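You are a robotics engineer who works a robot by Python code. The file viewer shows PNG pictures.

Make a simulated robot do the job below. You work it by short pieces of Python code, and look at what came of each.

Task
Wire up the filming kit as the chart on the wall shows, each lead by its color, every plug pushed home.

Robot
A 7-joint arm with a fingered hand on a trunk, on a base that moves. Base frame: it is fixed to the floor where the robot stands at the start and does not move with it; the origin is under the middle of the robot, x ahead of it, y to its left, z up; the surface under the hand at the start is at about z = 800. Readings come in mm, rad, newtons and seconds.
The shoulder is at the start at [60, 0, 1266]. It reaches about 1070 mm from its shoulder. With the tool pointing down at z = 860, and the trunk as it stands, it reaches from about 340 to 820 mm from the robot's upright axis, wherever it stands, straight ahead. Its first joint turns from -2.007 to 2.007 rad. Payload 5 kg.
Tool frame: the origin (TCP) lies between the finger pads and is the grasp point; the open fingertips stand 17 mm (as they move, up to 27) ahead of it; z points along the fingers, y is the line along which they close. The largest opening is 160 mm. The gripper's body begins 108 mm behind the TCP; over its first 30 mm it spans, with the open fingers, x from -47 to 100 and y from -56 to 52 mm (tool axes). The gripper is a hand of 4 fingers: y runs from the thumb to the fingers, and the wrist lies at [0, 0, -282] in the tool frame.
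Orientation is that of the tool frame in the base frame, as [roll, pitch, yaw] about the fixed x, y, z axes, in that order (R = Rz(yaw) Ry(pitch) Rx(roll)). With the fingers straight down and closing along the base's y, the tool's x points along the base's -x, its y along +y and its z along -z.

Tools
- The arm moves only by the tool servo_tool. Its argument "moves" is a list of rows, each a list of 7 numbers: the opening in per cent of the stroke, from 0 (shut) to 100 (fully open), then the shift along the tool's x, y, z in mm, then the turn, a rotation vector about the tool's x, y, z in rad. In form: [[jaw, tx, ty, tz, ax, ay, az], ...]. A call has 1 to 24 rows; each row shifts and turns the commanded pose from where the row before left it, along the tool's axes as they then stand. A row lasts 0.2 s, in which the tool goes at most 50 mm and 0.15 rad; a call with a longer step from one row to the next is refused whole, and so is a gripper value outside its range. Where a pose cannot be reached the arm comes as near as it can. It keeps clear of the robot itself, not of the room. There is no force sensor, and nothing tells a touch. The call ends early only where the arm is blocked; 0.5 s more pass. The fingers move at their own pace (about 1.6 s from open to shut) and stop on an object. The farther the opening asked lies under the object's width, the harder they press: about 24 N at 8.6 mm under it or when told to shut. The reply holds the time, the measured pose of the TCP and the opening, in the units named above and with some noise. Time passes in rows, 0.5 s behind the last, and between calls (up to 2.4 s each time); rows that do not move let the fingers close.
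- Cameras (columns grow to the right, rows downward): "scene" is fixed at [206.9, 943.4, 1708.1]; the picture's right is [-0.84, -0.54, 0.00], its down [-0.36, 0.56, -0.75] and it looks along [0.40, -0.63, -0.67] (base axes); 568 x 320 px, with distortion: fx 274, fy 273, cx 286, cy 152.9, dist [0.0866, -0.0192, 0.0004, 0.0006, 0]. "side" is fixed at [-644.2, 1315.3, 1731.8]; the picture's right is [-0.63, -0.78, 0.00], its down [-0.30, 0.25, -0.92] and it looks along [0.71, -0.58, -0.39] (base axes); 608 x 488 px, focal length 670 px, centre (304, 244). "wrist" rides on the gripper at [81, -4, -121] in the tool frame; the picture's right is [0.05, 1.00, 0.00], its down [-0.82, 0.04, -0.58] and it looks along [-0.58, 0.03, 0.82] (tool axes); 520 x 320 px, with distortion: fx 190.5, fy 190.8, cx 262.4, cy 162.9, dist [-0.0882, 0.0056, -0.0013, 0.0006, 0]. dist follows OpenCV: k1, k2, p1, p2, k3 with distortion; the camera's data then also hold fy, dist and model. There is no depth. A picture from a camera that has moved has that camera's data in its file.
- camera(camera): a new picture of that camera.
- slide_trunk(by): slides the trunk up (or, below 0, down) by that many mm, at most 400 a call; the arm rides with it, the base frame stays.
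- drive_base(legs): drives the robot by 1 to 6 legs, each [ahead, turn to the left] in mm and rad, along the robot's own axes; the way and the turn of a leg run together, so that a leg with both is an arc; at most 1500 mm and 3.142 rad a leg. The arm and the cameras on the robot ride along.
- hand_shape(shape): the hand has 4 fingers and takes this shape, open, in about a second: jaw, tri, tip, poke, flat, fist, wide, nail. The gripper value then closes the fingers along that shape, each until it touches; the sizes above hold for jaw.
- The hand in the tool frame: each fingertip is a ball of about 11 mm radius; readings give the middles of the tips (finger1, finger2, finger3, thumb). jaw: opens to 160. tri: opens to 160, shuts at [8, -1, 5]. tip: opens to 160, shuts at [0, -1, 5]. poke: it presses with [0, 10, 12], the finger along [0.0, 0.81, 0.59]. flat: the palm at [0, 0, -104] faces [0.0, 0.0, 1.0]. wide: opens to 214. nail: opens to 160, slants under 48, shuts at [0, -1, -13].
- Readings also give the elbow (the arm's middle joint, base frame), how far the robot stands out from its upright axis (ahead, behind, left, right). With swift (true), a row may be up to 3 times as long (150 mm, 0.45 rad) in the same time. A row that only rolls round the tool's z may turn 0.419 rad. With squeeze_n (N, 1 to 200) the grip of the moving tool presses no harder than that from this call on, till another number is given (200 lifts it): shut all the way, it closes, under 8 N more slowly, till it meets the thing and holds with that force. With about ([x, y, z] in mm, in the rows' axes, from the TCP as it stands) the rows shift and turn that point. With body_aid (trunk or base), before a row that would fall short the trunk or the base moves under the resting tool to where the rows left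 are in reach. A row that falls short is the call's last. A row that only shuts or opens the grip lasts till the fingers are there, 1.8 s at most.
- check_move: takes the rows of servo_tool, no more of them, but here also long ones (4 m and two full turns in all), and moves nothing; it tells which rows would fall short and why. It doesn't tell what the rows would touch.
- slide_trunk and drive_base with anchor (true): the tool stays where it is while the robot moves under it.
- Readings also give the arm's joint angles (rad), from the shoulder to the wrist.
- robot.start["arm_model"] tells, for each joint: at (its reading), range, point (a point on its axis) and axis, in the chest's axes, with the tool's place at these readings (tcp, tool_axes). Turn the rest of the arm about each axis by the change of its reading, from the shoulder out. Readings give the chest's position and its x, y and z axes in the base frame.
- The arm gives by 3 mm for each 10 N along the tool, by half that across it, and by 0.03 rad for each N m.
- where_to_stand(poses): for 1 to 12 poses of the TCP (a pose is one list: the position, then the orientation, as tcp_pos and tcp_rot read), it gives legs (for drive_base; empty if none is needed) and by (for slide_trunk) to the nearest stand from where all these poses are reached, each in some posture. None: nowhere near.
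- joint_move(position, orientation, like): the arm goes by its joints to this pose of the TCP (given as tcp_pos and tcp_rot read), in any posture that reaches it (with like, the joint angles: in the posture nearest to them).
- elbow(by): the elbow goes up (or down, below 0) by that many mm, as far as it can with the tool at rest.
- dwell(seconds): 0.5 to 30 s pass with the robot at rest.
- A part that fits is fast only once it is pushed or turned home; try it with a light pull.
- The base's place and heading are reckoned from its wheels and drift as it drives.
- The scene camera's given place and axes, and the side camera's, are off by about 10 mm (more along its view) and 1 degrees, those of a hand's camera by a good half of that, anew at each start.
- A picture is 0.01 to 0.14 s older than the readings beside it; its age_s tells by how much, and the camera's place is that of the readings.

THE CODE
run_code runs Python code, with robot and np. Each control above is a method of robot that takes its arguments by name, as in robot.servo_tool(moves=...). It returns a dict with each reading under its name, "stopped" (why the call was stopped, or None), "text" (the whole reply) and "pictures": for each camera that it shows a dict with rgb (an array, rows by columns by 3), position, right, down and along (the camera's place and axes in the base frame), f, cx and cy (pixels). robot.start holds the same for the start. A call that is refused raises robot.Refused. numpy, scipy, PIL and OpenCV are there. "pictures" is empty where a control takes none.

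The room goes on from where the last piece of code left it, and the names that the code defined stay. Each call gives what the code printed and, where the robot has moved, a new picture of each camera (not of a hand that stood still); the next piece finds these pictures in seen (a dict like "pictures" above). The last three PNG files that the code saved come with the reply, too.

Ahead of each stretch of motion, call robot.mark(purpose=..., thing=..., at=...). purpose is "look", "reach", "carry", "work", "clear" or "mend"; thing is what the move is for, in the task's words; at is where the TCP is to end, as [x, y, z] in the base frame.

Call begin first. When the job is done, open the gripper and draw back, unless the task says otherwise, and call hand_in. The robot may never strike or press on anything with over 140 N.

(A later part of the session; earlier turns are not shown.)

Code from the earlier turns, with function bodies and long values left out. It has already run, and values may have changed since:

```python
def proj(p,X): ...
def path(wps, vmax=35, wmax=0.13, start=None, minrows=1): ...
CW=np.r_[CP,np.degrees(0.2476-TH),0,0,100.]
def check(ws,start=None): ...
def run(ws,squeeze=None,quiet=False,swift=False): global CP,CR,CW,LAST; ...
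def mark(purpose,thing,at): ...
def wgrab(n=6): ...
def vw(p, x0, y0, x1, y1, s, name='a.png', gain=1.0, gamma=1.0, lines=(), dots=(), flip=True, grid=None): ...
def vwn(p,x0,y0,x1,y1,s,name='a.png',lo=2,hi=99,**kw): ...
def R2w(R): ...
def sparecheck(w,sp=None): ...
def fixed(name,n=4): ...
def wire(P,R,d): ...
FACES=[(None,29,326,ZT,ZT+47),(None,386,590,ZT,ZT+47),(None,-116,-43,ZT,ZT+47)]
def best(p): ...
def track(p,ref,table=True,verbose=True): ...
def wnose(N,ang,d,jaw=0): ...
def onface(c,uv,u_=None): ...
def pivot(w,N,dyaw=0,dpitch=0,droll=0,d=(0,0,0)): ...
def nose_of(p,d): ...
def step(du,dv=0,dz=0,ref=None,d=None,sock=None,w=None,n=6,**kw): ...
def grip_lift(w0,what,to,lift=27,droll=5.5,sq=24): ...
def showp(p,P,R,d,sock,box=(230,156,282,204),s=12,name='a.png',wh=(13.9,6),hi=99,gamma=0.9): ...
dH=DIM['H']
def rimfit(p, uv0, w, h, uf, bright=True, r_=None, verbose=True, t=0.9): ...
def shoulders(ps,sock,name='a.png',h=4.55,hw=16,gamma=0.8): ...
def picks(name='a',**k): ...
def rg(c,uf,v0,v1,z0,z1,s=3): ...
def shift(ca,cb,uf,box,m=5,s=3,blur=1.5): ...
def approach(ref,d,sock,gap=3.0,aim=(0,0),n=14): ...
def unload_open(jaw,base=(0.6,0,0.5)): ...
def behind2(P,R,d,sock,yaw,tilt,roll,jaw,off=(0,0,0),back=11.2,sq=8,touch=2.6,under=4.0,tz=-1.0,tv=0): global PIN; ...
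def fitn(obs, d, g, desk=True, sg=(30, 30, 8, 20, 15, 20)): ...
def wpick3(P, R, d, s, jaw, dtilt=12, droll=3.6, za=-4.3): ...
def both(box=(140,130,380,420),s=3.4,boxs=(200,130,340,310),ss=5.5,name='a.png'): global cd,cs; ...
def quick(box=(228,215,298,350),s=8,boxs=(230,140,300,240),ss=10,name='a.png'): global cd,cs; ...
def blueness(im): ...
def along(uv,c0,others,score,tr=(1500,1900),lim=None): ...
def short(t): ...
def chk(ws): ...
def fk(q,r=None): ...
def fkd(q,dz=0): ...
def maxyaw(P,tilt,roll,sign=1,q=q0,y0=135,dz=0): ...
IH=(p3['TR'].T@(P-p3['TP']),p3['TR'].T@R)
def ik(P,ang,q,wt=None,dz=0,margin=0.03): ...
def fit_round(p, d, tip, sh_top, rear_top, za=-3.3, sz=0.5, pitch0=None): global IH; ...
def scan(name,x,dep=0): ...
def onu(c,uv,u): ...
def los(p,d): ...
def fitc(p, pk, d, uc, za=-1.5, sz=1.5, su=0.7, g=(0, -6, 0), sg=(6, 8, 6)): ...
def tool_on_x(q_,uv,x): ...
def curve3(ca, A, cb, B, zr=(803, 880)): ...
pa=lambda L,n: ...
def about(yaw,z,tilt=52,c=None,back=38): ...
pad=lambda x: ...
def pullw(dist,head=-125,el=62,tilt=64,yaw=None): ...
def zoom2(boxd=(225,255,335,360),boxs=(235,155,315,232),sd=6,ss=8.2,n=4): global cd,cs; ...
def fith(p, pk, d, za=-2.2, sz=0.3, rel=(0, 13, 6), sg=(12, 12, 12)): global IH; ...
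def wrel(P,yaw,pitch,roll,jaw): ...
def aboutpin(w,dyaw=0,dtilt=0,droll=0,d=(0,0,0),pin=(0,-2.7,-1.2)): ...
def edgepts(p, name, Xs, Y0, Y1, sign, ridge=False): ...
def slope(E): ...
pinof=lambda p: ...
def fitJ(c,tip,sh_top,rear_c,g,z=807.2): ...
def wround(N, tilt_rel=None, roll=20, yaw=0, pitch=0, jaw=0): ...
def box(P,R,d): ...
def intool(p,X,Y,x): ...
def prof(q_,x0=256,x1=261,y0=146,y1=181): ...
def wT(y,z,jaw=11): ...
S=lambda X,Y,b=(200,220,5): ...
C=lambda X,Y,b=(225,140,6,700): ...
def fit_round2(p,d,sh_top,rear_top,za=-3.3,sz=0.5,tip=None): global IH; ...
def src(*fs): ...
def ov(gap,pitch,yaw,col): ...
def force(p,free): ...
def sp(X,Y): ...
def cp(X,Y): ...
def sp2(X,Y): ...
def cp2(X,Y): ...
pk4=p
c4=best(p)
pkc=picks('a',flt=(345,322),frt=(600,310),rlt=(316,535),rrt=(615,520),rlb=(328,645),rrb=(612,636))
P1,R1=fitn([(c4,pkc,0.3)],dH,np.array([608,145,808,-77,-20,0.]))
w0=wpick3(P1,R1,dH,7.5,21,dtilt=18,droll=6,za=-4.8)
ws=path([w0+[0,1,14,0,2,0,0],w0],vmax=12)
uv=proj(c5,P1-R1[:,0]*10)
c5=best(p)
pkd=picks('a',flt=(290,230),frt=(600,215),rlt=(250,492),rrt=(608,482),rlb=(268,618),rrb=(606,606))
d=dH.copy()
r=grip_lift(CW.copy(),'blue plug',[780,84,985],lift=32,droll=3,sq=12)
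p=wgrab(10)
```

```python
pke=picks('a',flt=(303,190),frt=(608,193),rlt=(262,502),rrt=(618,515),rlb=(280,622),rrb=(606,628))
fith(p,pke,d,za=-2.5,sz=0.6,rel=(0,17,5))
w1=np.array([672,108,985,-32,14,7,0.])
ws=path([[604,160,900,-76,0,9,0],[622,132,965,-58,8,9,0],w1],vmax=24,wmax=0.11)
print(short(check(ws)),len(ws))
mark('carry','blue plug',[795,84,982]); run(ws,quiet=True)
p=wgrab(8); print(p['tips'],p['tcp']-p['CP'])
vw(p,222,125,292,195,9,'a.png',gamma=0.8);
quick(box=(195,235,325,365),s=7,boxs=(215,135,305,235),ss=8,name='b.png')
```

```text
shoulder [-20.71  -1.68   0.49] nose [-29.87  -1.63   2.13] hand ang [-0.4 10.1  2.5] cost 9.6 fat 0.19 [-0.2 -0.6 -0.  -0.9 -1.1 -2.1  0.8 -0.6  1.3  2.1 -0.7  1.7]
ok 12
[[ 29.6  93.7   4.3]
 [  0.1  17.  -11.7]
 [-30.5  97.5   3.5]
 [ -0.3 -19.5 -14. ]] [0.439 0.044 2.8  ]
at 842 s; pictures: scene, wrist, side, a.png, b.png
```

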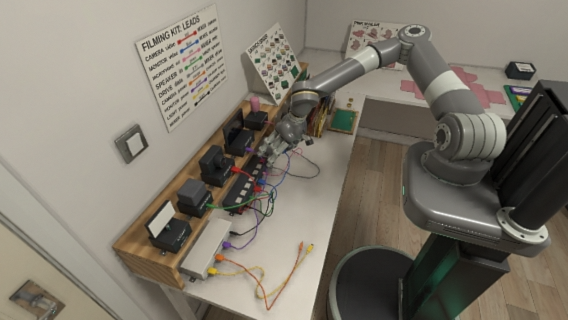

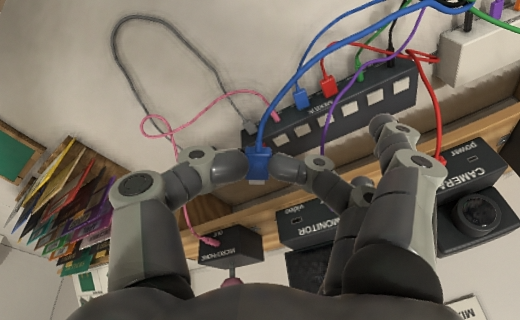

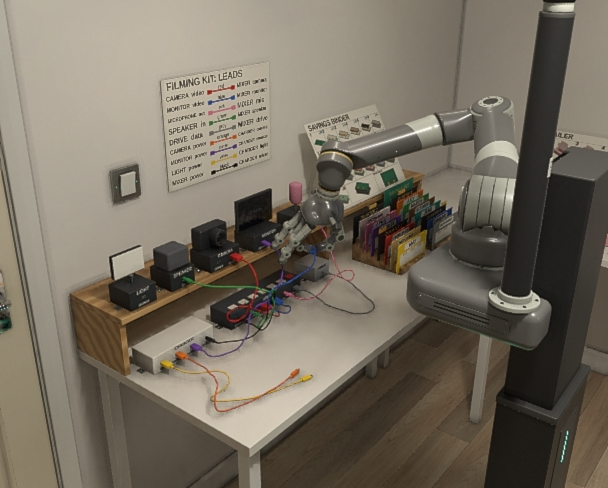

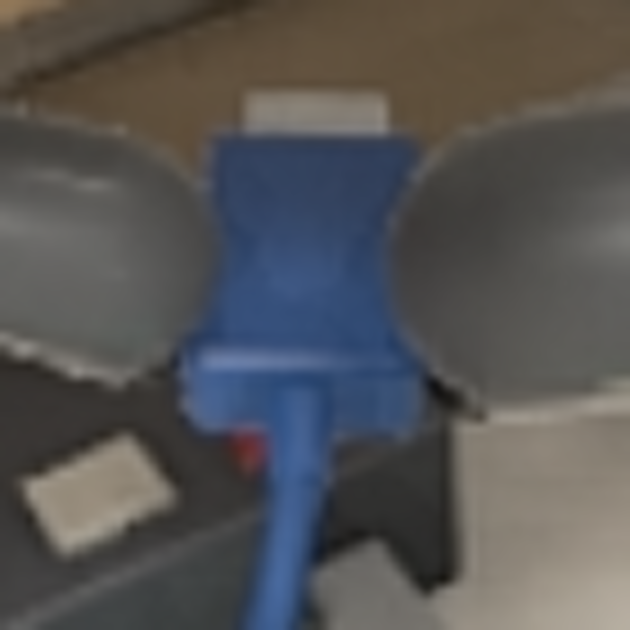

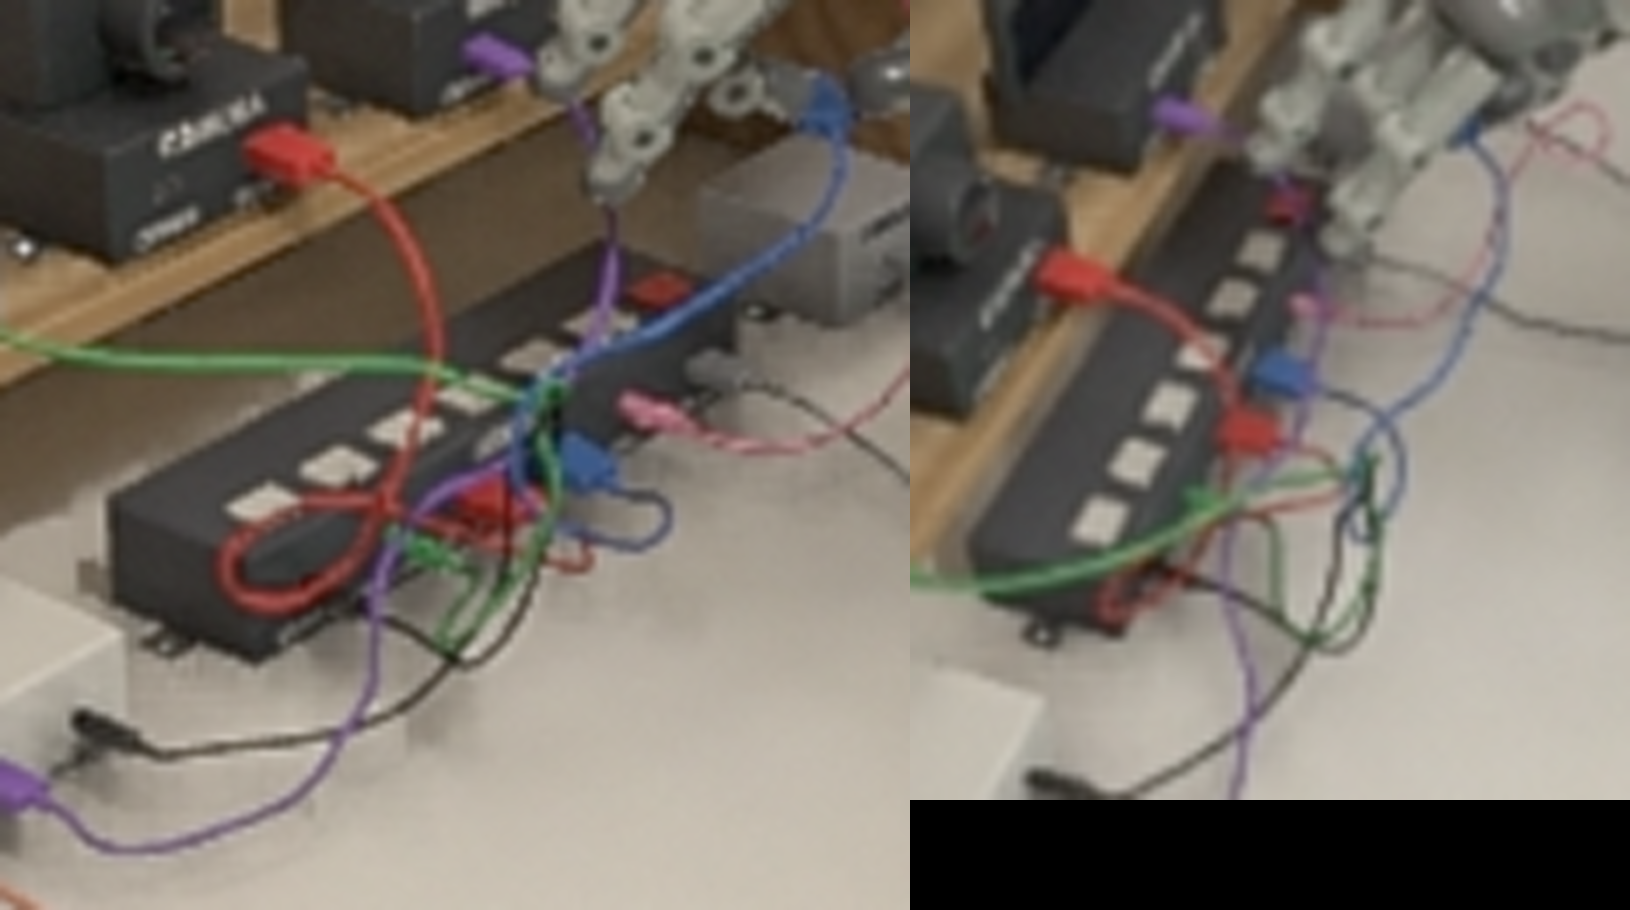

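```python
p=wgrab(14); pm0=p; c=best(p)
vw(p,238,138,280,190,18,'a.png',gamma=0.8);
vwn(p,278,198,322,240,16,'b.png',gamma=0.8);
Xs=rimfit(p,np.array([296,219.]),16,6.4,822.9)
```

```text
socket [823.23  84.29 984.5 ] size [15.08  6.27] score 21.7
at 842 s; pictures: a.png, b.png
```

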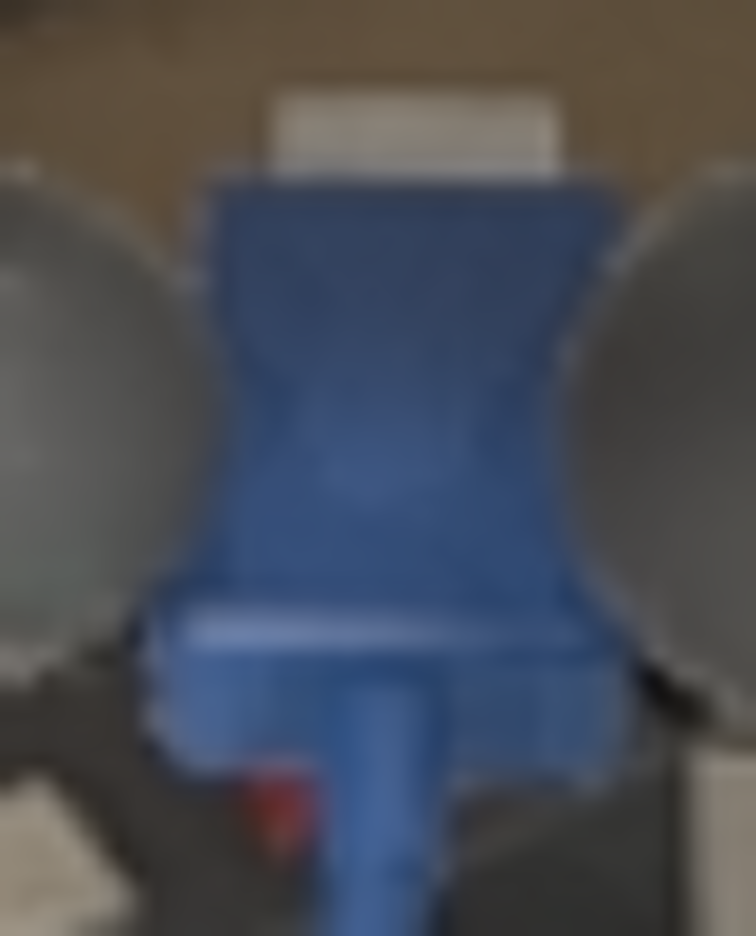

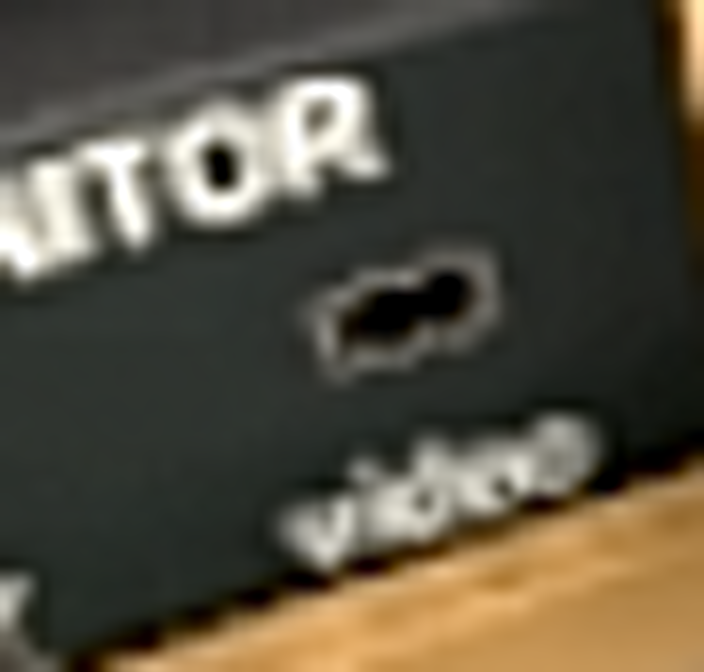

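```python
pke=picks('a',nct=(416,93),flt=(203,180),frt=(628,184),rlt=(142,612),rrt=(640,634),rlb=(158,772),rrb=(622,792))
for za in (-1.5,-3):
    y=fith(p,pke,d,za=za,sz=0.4,rel=(0,12,5))
y=fith(p,pke,d,za=-2.0,sz=0.5,rel=(0,12,5))
sock=Xs.copy()
wn=wnose(sock+[-17,0,0.5-1.2],[5,0,0],d); print(wn.round(1),sparecheck(wn))
Pp,Rr=p['TP']+p['TR']@IH[0],p['TR']@IH[1]
vw(p,238,138,280,190,18,'a.png',gamma=0.8,lines=[(proj(c,l),(0,255,0)) for l in wire(Pp,Rr,d)]);
```

```text
shoulder [-21.53  -1.53   1.3 ] nose [-30.73  -1.49   2.64] hand ang [-0.3  8.3  1.5] cost 14.3 fat 0.69 [-0.5 -2.1  0.7  1.3 -0.1 -0.2 -0.9 -2.4  0.8 -1.4  0.4  2.  -0.3  2.6]
shoulder [-20.4   -1.54  -0.04] nose [-29.59  -1.49   1.41] hand ang [-0.3  9.   1.5] cost 11.5 fat 0.44 [-0.5 -2.2  0.6  1.5 -0.  -0.  -0.8 -2.2  0.7 -1.1  0.4  1.5 -0.4  2.2]
shoulder [-21.03  -1.54   0.71] nose [-30.23  -1.49   2.09] hand ang [-0.3  8.6  1.5] cost 13.2 fat 0.58 [-0.5 -2.1  0.6  1.4 -0.1 -0.1 -0.8 -2.3  0.7 -1.3  0.4  1.8 -0.3  2.4]
[776.   83.4 981.4   4.7   8.6   1.5   0. ] [array([798.6, 183. , 985.1]), array([739.8, 174.6, 975.2])]
at 842 s; pictures: a.png
```

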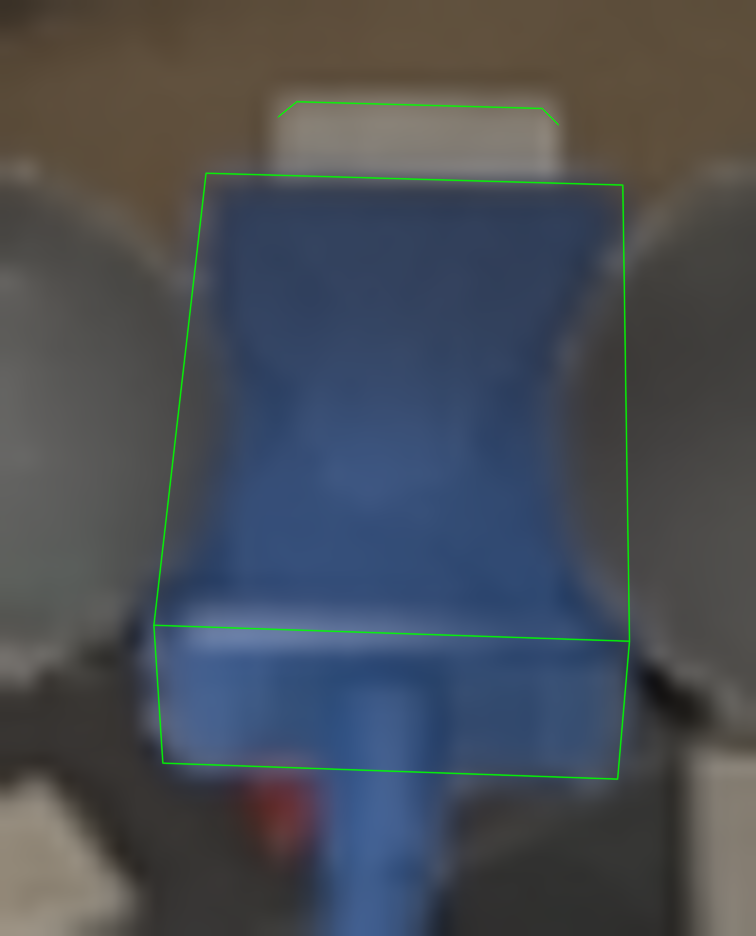

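```python
wn=wnose(sock+[-15,-0.3,-0.7],[5,0,0.5],d)
ws=path([[728,90,987,-9,11,5,0],wn],vmax=20,wmax=0.1); print(short(check(ws)))
run(ws[:-2],quiet=True) if False else None
run(ws,squeeze=16,quiet=True)
p=wgrab(16); ref=p; PS=[p]; c=best(p); print(p['tips'],p['TP']-p['CP'])
uv=proj(c,sock); print(uv)
sock=rimfit(p,uv,16,6.4,822.9)
vw(p,236,138,282,204,14,'a.png',gamma=0.75);
quick(box=(195,225,325,355),s=7,boxs=(215,135,305,235),ss=8,name='b.png')
```

```text
ok
[[ 29.6  93.7   4.3]
 [ -0.3  16.8 -11.2]
 [-29.9  95.    4.9]
 [  0.4 -19.8 -12.7]] [0.158 0.188 0.842]
[254.459 191.994]
socket [823.23  83.61 985.74] size [16.21  5.97] score 14.5
at 844 s; pictures: scene, wrist, side, a.png, b.png
```

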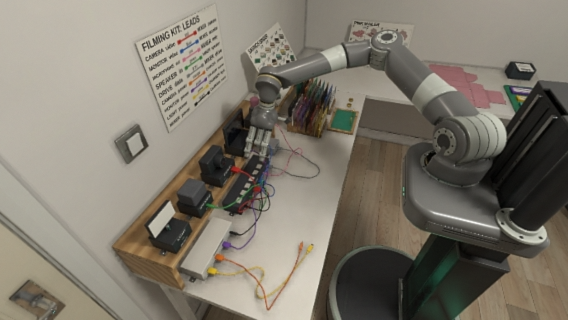

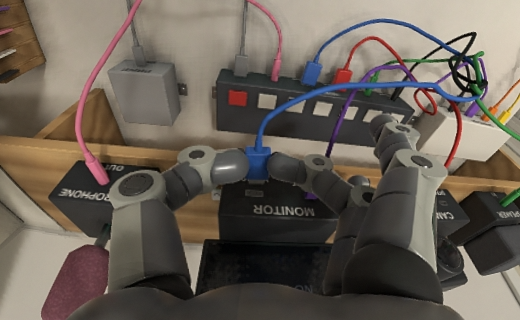

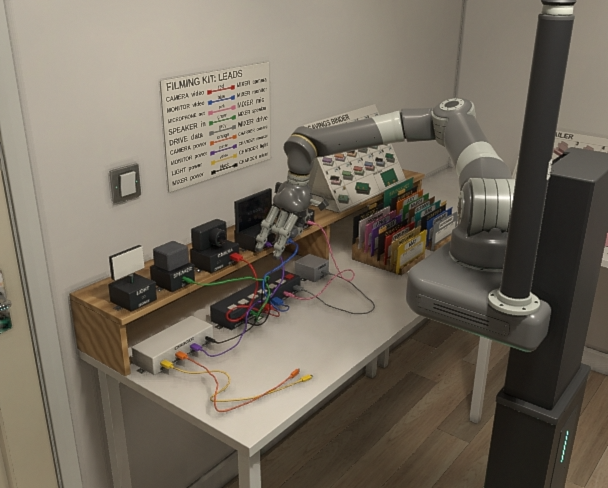

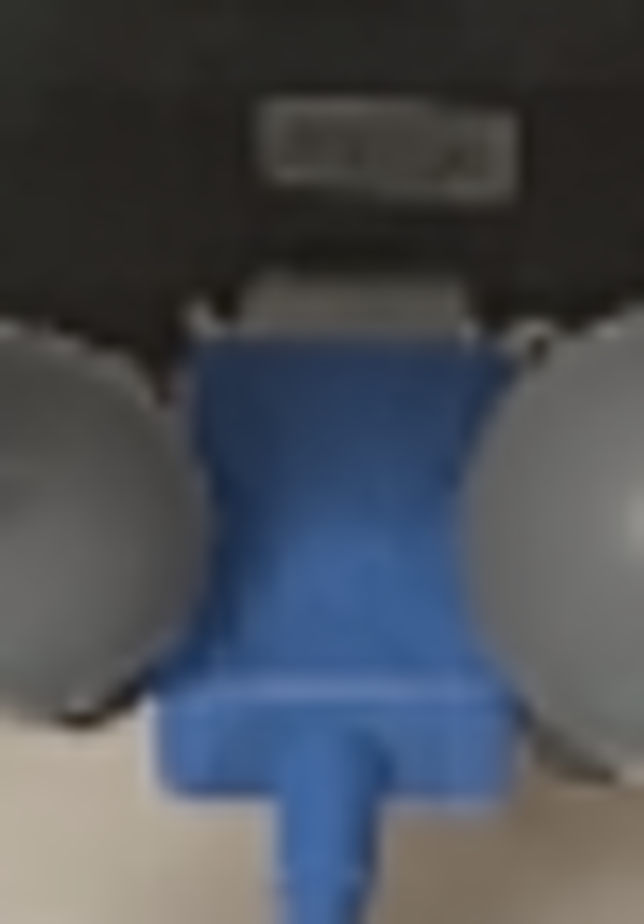

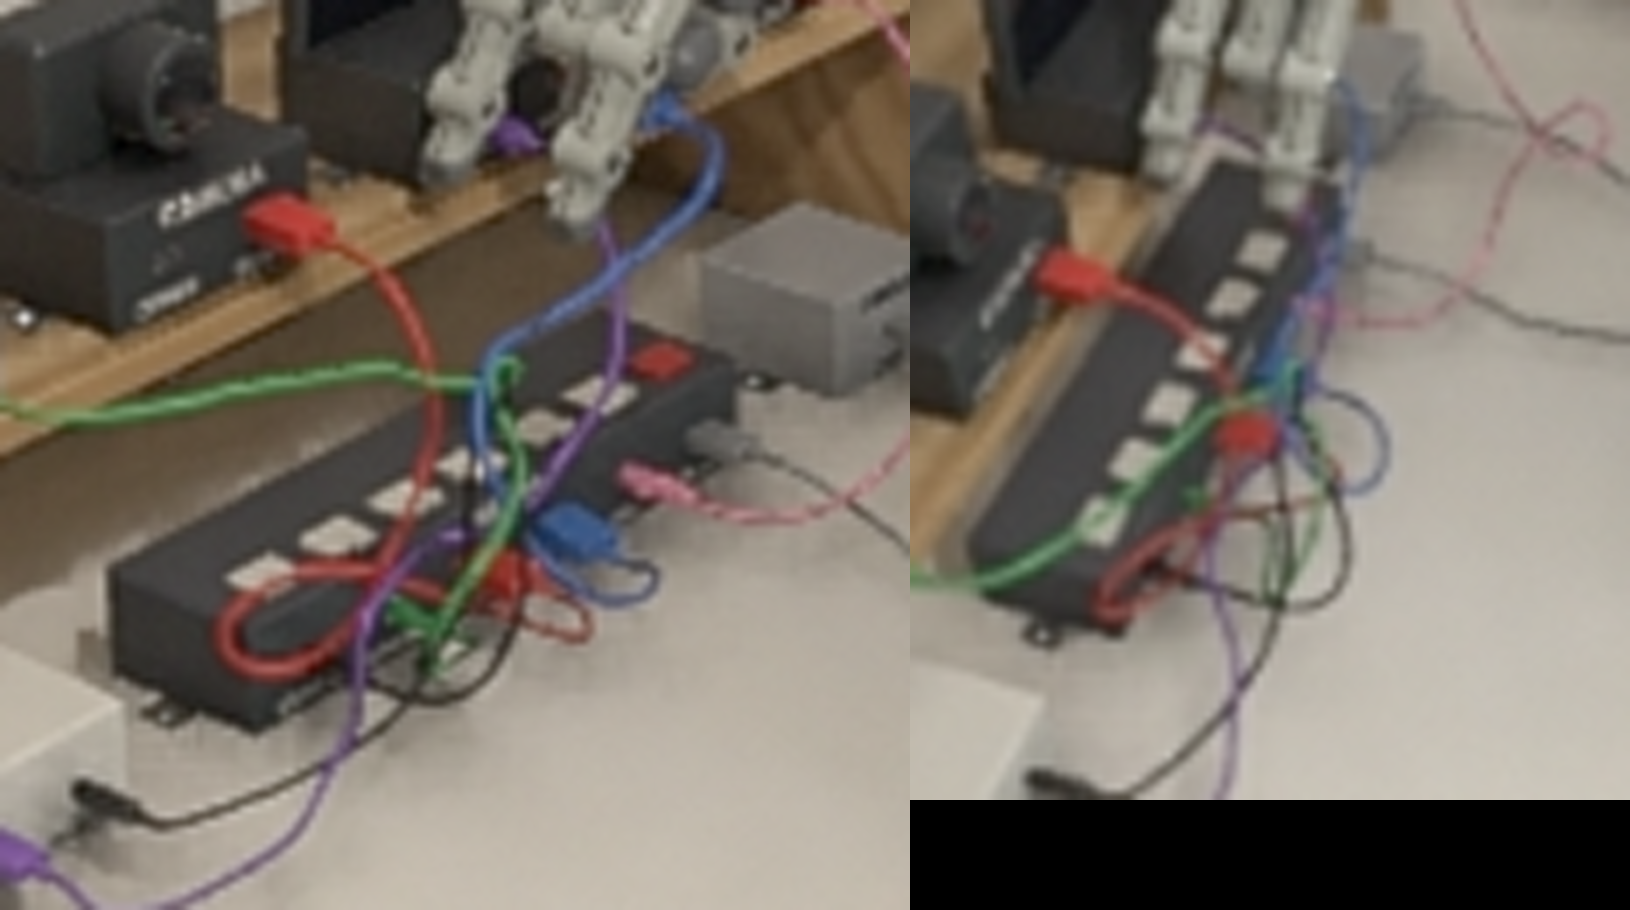

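```python
vwn(p,238,140,280,200,16,'a.png',gamma=0.7,hi=90);
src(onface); print(FACES)
```

```text
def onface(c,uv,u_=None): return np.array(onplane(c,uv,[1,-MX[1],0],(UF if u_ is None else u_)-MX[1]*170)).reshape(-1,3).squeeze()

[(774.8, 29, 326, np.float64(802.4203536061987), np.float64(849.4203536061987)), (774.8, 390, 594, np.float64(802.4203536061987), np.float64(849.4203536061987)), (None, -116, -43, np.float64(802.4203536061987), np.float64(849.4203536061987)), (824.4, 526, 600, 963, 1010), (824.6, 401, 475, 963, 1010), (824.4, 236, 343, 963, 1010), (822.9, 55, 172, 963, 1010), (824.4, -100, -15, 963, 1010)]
at 844 s; pictures: a.png
```

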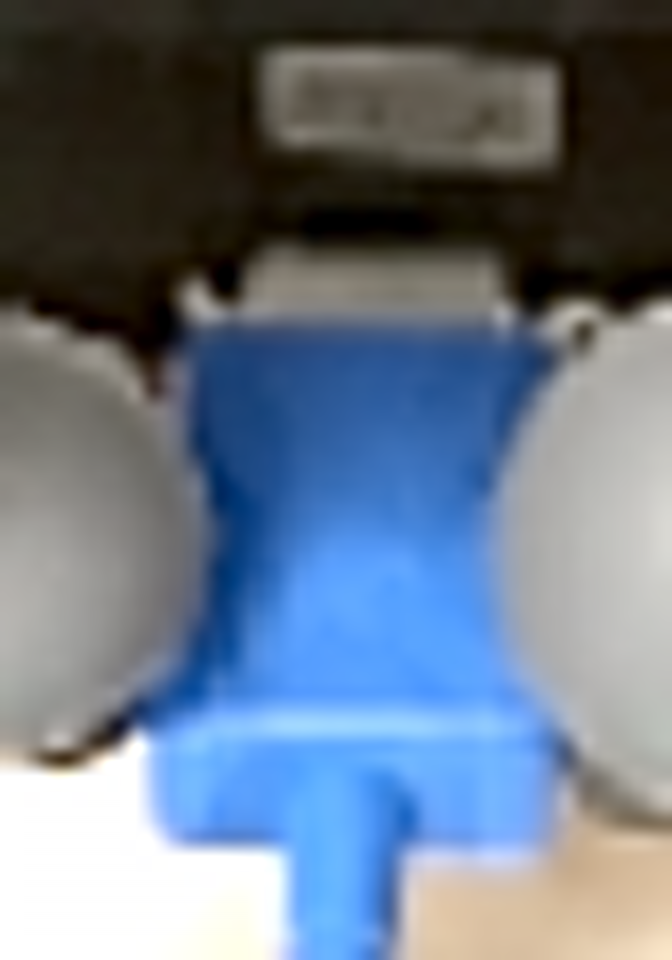

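```python
pke=picks('a',nct=(374,247),flt=(184,322),frt=(560,328),rlt=(140,708),rrt=(562,716),rlb=(155,843),rrb=(548,853))
for za in (-0.5,-3):
    y=fith(p,pke,d,za=za,sz=0.3,rel=(0,10,3))
y=fith(p,pke,d,za=-1.5,sz=0.4,rel=(0,10,3))
Pp,Rr=p['TP']+p['TR']@IH[0],p['TR']@IH[1]
print(nose_of(p,d)-sock)
showp(p,Pp,Rr,d,sock,box=(238,140,280,200),s=13,wh=(16,6.4),hi=92,gamma=0.7)
```

```text
shoulder [-22.6   -1.75   2.75] nose [-31.8   -1.71   4.11] hand ang [-0.3  8.4  2.4] cost 9.4 fat 0.22 [-0.3 -1.9 -0.5  0.7  1.   0.7 -0.2 -1.4  0.3 -1.7  0.7  1.7 -1.1  1.7]
shoulder [-20.68  -1.76   0.46] nose [-29.85  -1.72   2.01] hand ang [-0.3  9.6  2.4] cost 7.4 fat -0.2 [-0.3 -2.  -0.6  1.1  1.1  1.1 -0.1 -0.9  0.2 -1.3  0.9  1.  -1.1  1. ]
shoulder [-21.79  -1.75   1.78] nose [-30.98  -1.71   3.23] hand ang [-0.3  8.9  2.4] cost 8.4 fat 0.04 [-0.3 -2.  -0.5  0.9  1.1  0.9 -0.2 -1.2  0.2 -1.5  0.8  1.4 -1.1  1.4]
[-13.92    0.502  -2.02 ]
at 844 s; pictures: a.png
```

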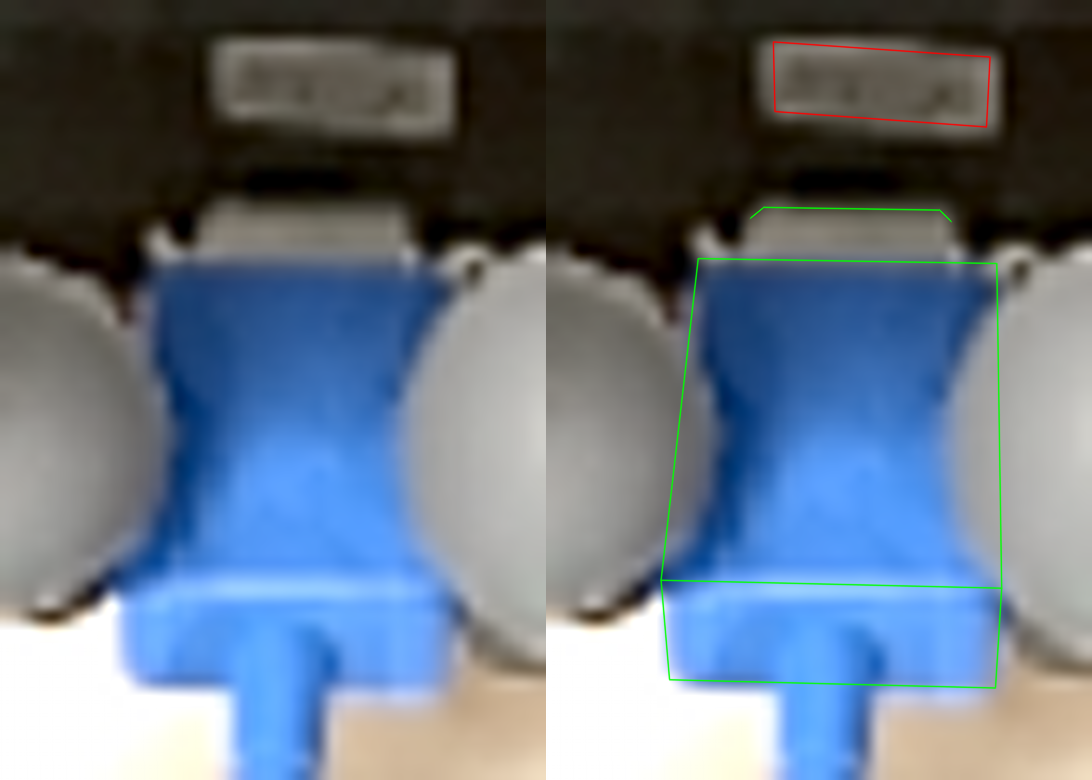

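```python
lag=p['TP']-p['CP']
wn=wnose(sock+[-2.5,-0.15,0.0]-lag,[3.5,0,0],d); print(wn.round(1),sparecheck(wn))
mark('work','blue plug',wn+[6,0,0,0,0,0,0])
p=step(0,ref=ref,d=d,sock=sock,w=path([wn],vmax=5),n=14)
Pp,Rr=p['TP']+p['TR']@IH[0],p['TR']@IH[1]
showp(p,Pp,Rr,d,sock,box=(238,140,280,200),s=13,wh=(16,6.4),hi=92,gamma=0.7)
```

```text
[789.4  83.3 983.4   3.2   8.9   2.4   0. ] [array([814.3, 179.8, 987.2]), array([755.6, 175.5, 978.5])]
lag [0.01 0.09 0.55] rot [-0.32  0.02  0.1 ] nose-sock [-2.65 -0.19 -0.3 ] w 10.9 [-0.3, 16.8, -11.2] [0.4, -19.8, -12.7]
at 845 s; pictures: scene, wrist, side, a.png
```

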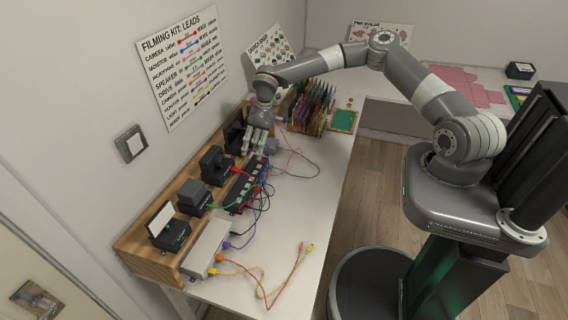

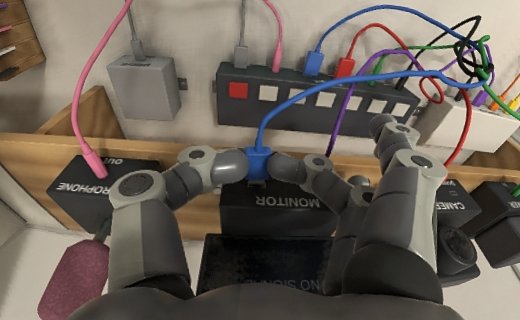

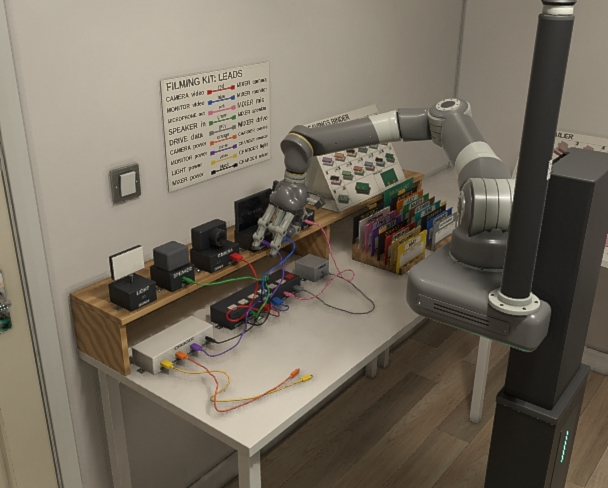

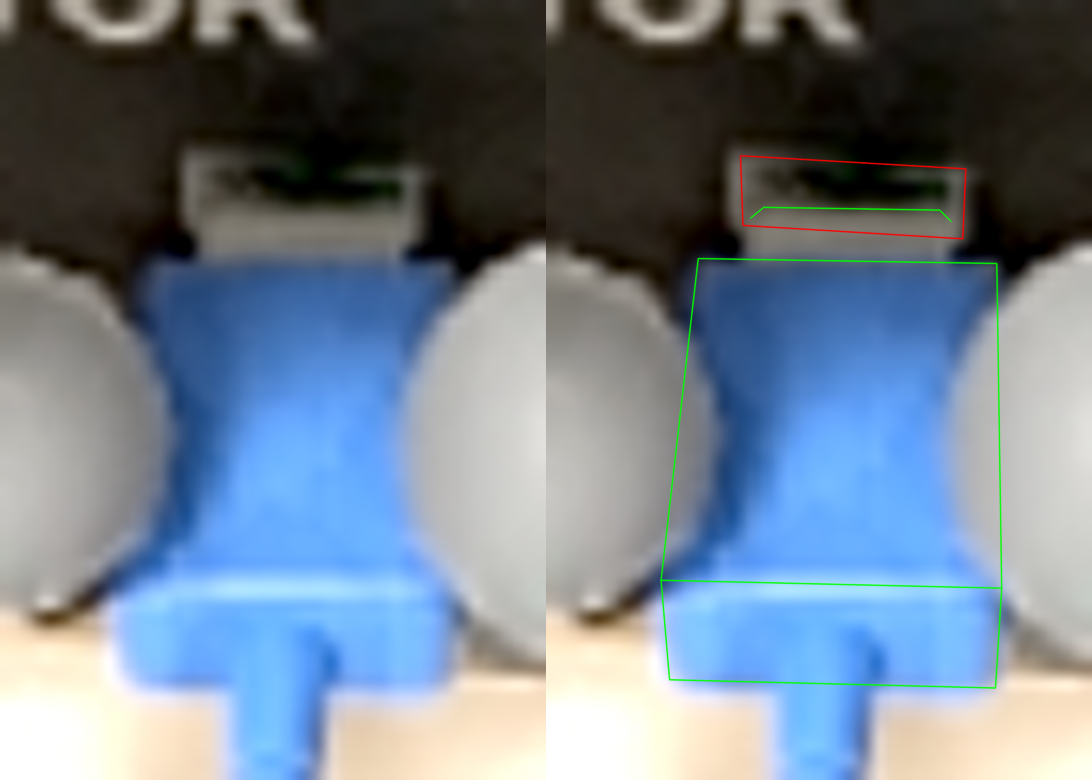

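```python
free=np.array([0.05,0.1,0.6])
p=step(4.0,0.1,0.1,ref=ref,d=d,sock=sock,n=12); print(force(p,free))
Pp,Rr=p['TP']+p['TR']@IH[0],p['TR']@IH[1]
showp(p,Pp,Rr,d,sock,box=(238,140,280,200),s=13,wh=(16,6.4),hi=92,gamma=0.7)
```

```text
lag [-1.09  0.07  1.13] rot [-0.35  0.08  0.12] nose-sock [ 0.26 -0.09  0.35] w 10.9 [-0.3, 16.8, -11.2] [0.4, -19.8, -12.7]
[-7. -0.  1.]
at 845 s; pictures: scene, wrist, side, a.png
```

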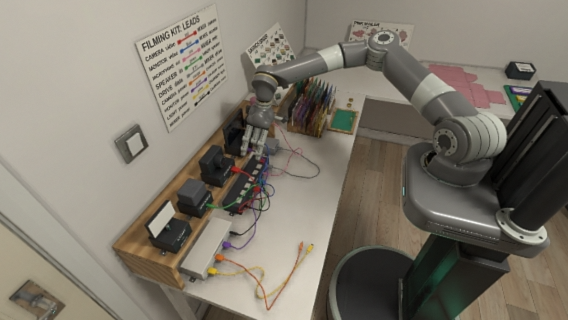

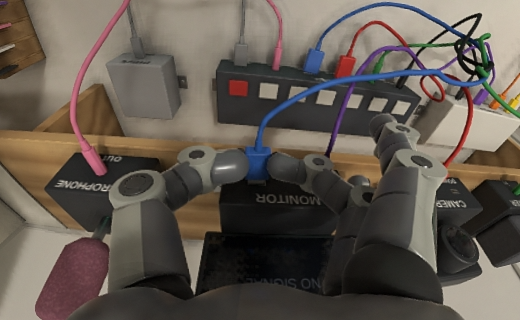

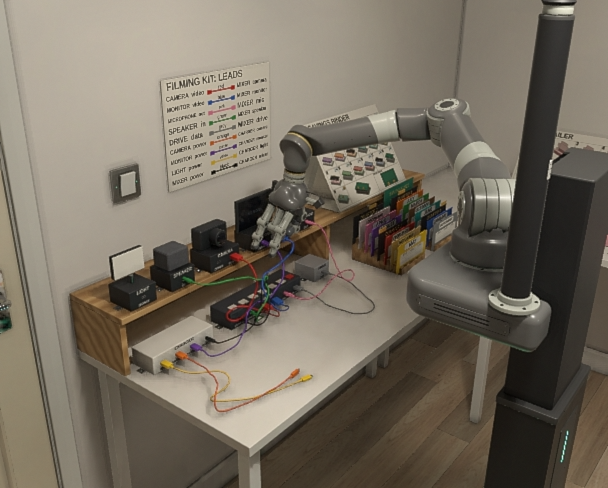

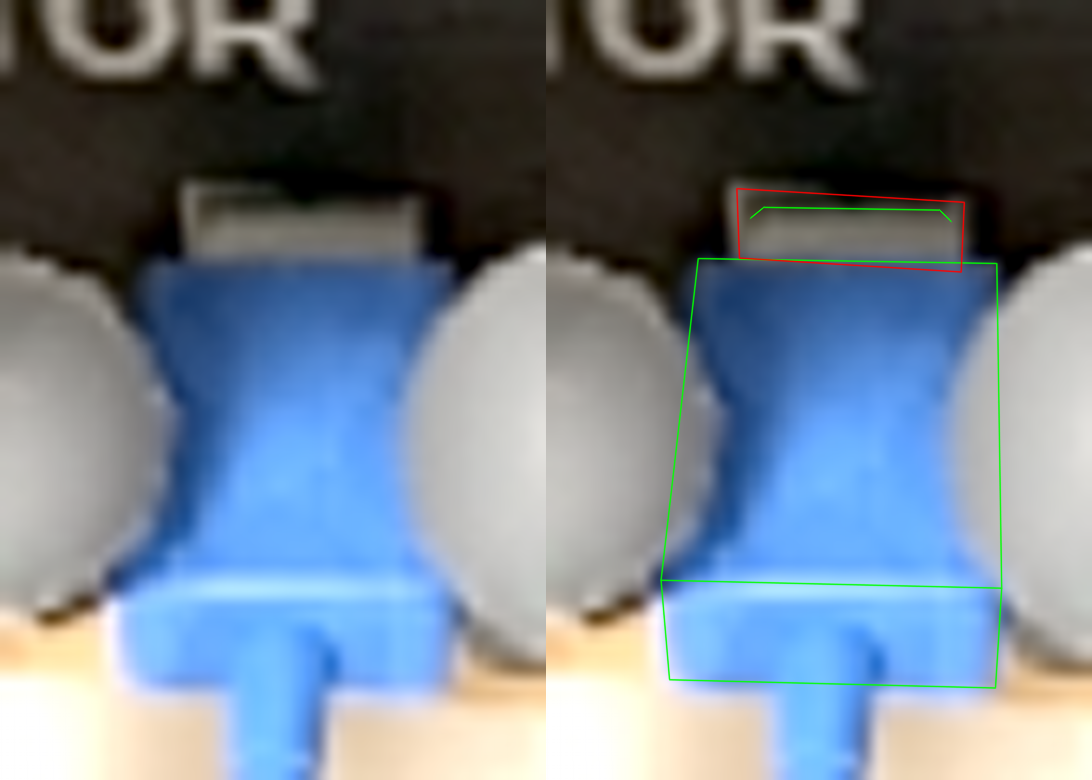

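```python
p=step(0,ref=ref,d=d,sock=sock,w=[CW+[0,0,-0.8,0,0,0,0],CW+[1.3,0,-0.8,0,0,0,0]],n=12); print(force(p,free))
Pp,Rr=p['TP']+p['TR']@IH[0],p['TR']@IH[1]
showp(p,Pp,Rr,d,sock,box=(238,140,280,200),s=13,wh=(16,6.4),hi=92,gamma=0.7)
```

```text
lag [-1.71 -0.13  1.1 ] rot [-0.24 -0.16  0.38] nose-sock [ 0.93 -0.16 -0.35] w 10.9 [-0.3, 16.8, -11.2] [0.4, -19.8, -12.7]
[-11.  -1.   1.]
at 846 s; pictures: scene, wrist, side, a.png
```

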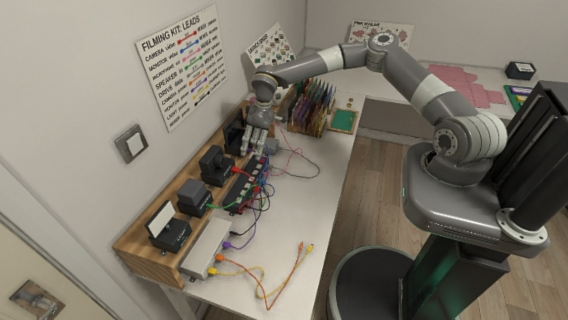

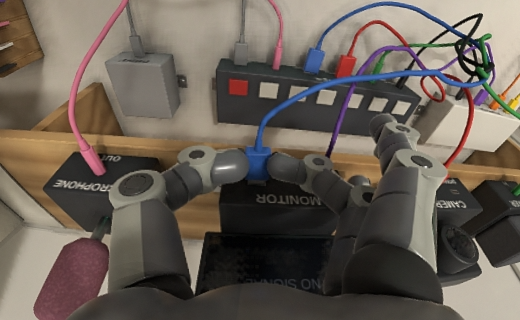

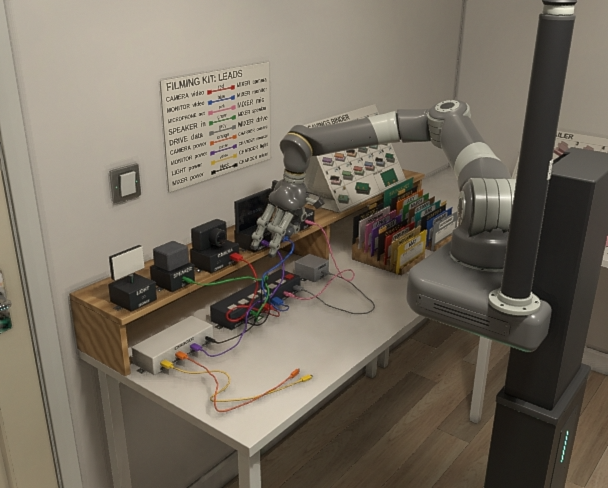

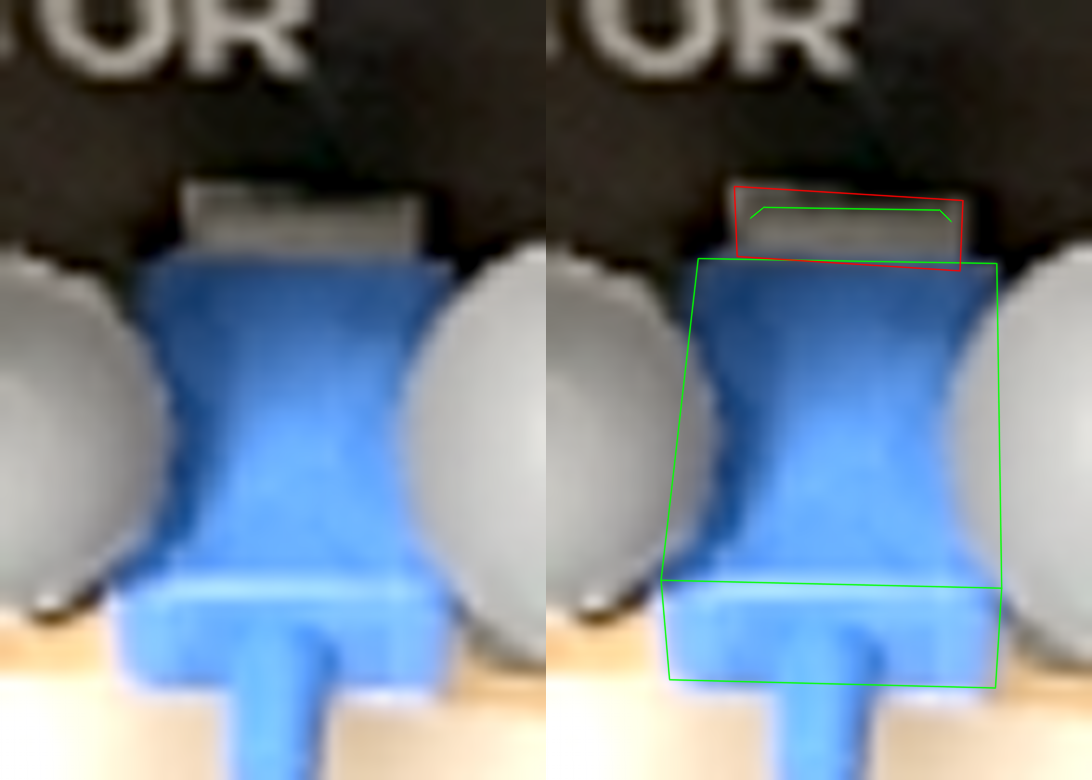

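```python
p=step(1.6,0,-0.1,ref=ref,d=d,sock=sock,n=14); print(force(p,free))
Pp,Rr=p['TP']+p['TR']@IH[0],p['TR']@IH[1]
showp(p,Pp,Rr,d,sock,box=(238,140,280,200),s=13,wh=(16,6.4),hi=92,gamma=0.7)
shoulders(PS[-4:],sock,name='b.png',h=4.55,hw=14,gamma=0.6)
```

```text
lag [-2.66 -0.12  1.26] rot [-0.27 -0.15  0.48] nose-sock [ 1.57 -0.09 -0.3 ] w 10.9 [-0.3, 16.8, -11.2] [0.4, -19.8, -12.7]
[-18.  -1.   1.]
at 846 s; pictures: scene, wrist, side, a.png, b.png
```

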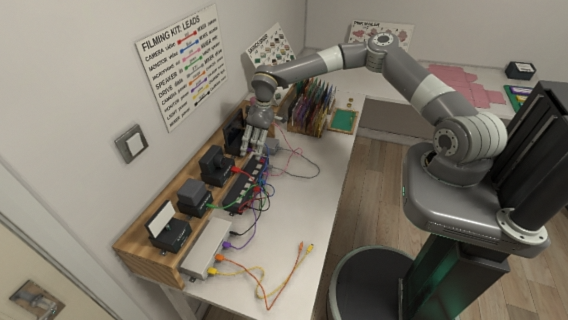

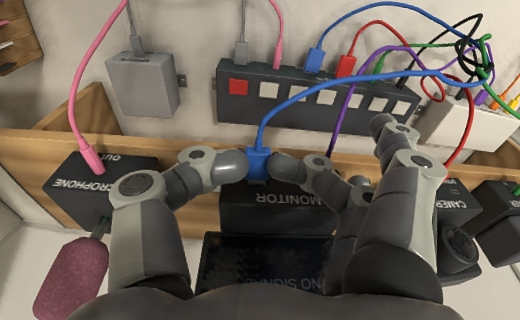

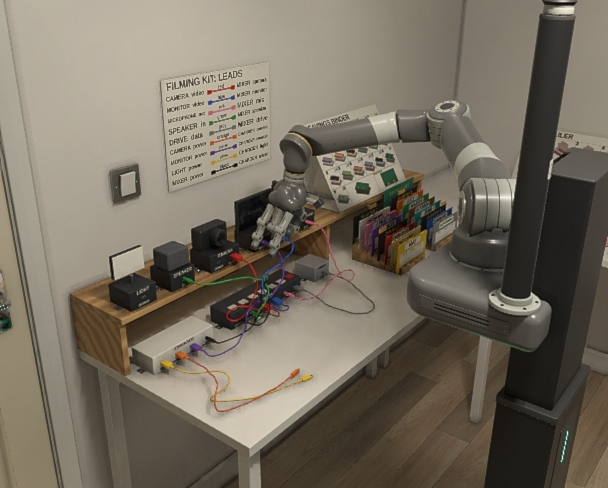

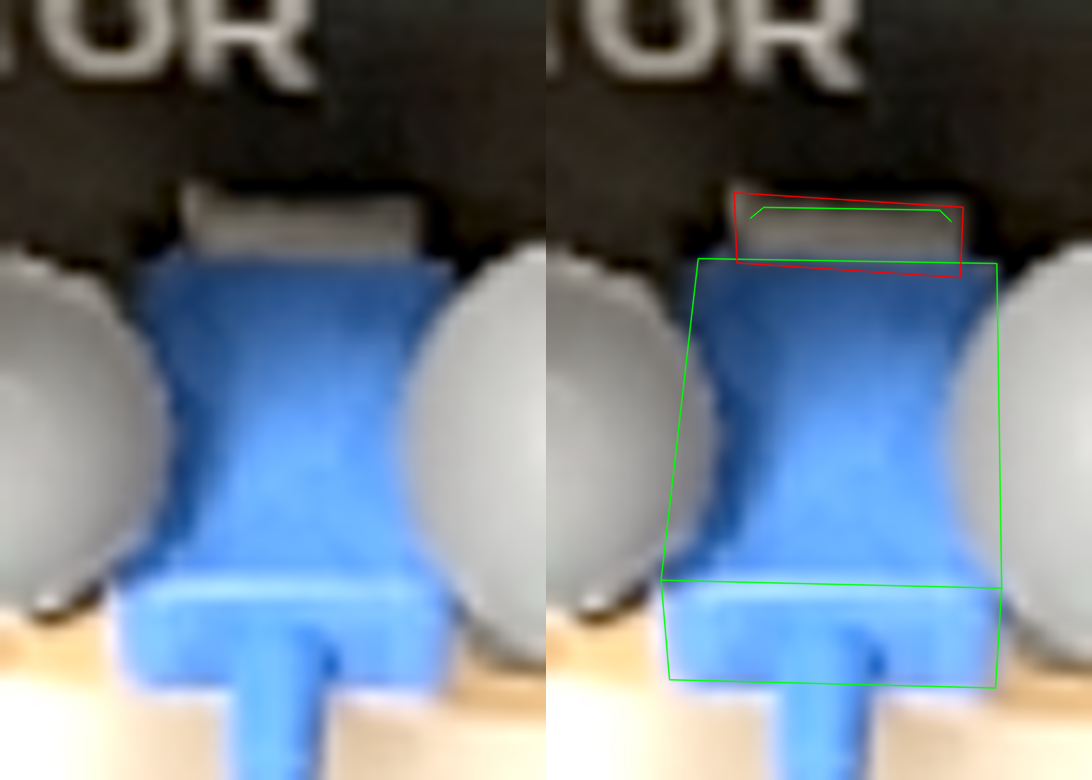

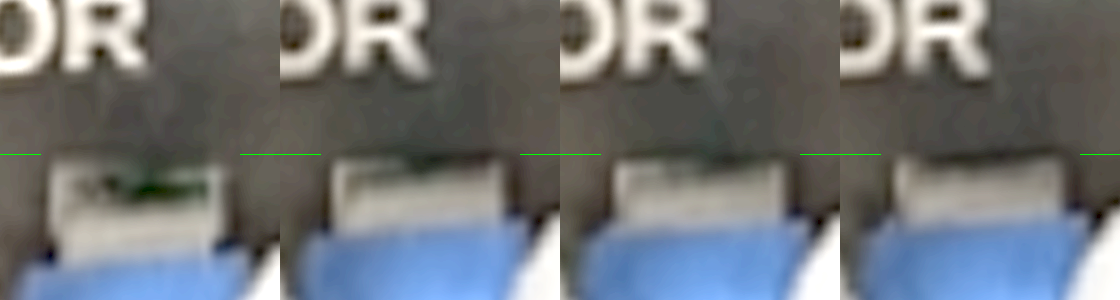

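```python
N=nose_of(p,d)
w=pivot(CW,N,dyaw=-0.8,d=(1.3,0,0.1))
p=step(0,ref=ref,d=d,sock=sock,w=[w],n=14); print(force(p,free),p['tips'])
Pp,Rr=p['TP']+p['TR']@IH[0],p['TR']@IH[1]
showp(p,Pp,Rr,d,sock,box=(238,140,280,200),s=13,wh=(16,6.4),hi=92,gamma=0.7)
shoulders(PS[-4:],sock,name='b.png',h=4.55,hw=14,gamma=0.6)
cd=fixed('side',8); q=proj(cd,sock+[-15,60,0]); vw(cd,q[0]-30,q[1]-30,q[0]+35,q[1]+20,14,'c.png',flip=False,gamma=0.6);
```

```text
lag [-3.51 -0.08  0.99] rot [-0.22 -0.12  0.65] nose-sock [ 2.03  0.   -0.48] w 10.9 [-0.3, 16.8, -11.2] [0.4, -19.8, -12.7]
[-23.  -1.  -0.] [[ 29.6  93.7   4.3]
 [ -0.3  16.8 -11.2]
 [-29.9  95.    4.9]
 [  0.4 -19.8 -12.7]]
at 847 s; pictures: scene, wrist, side, a.png, b.png, c.png
```

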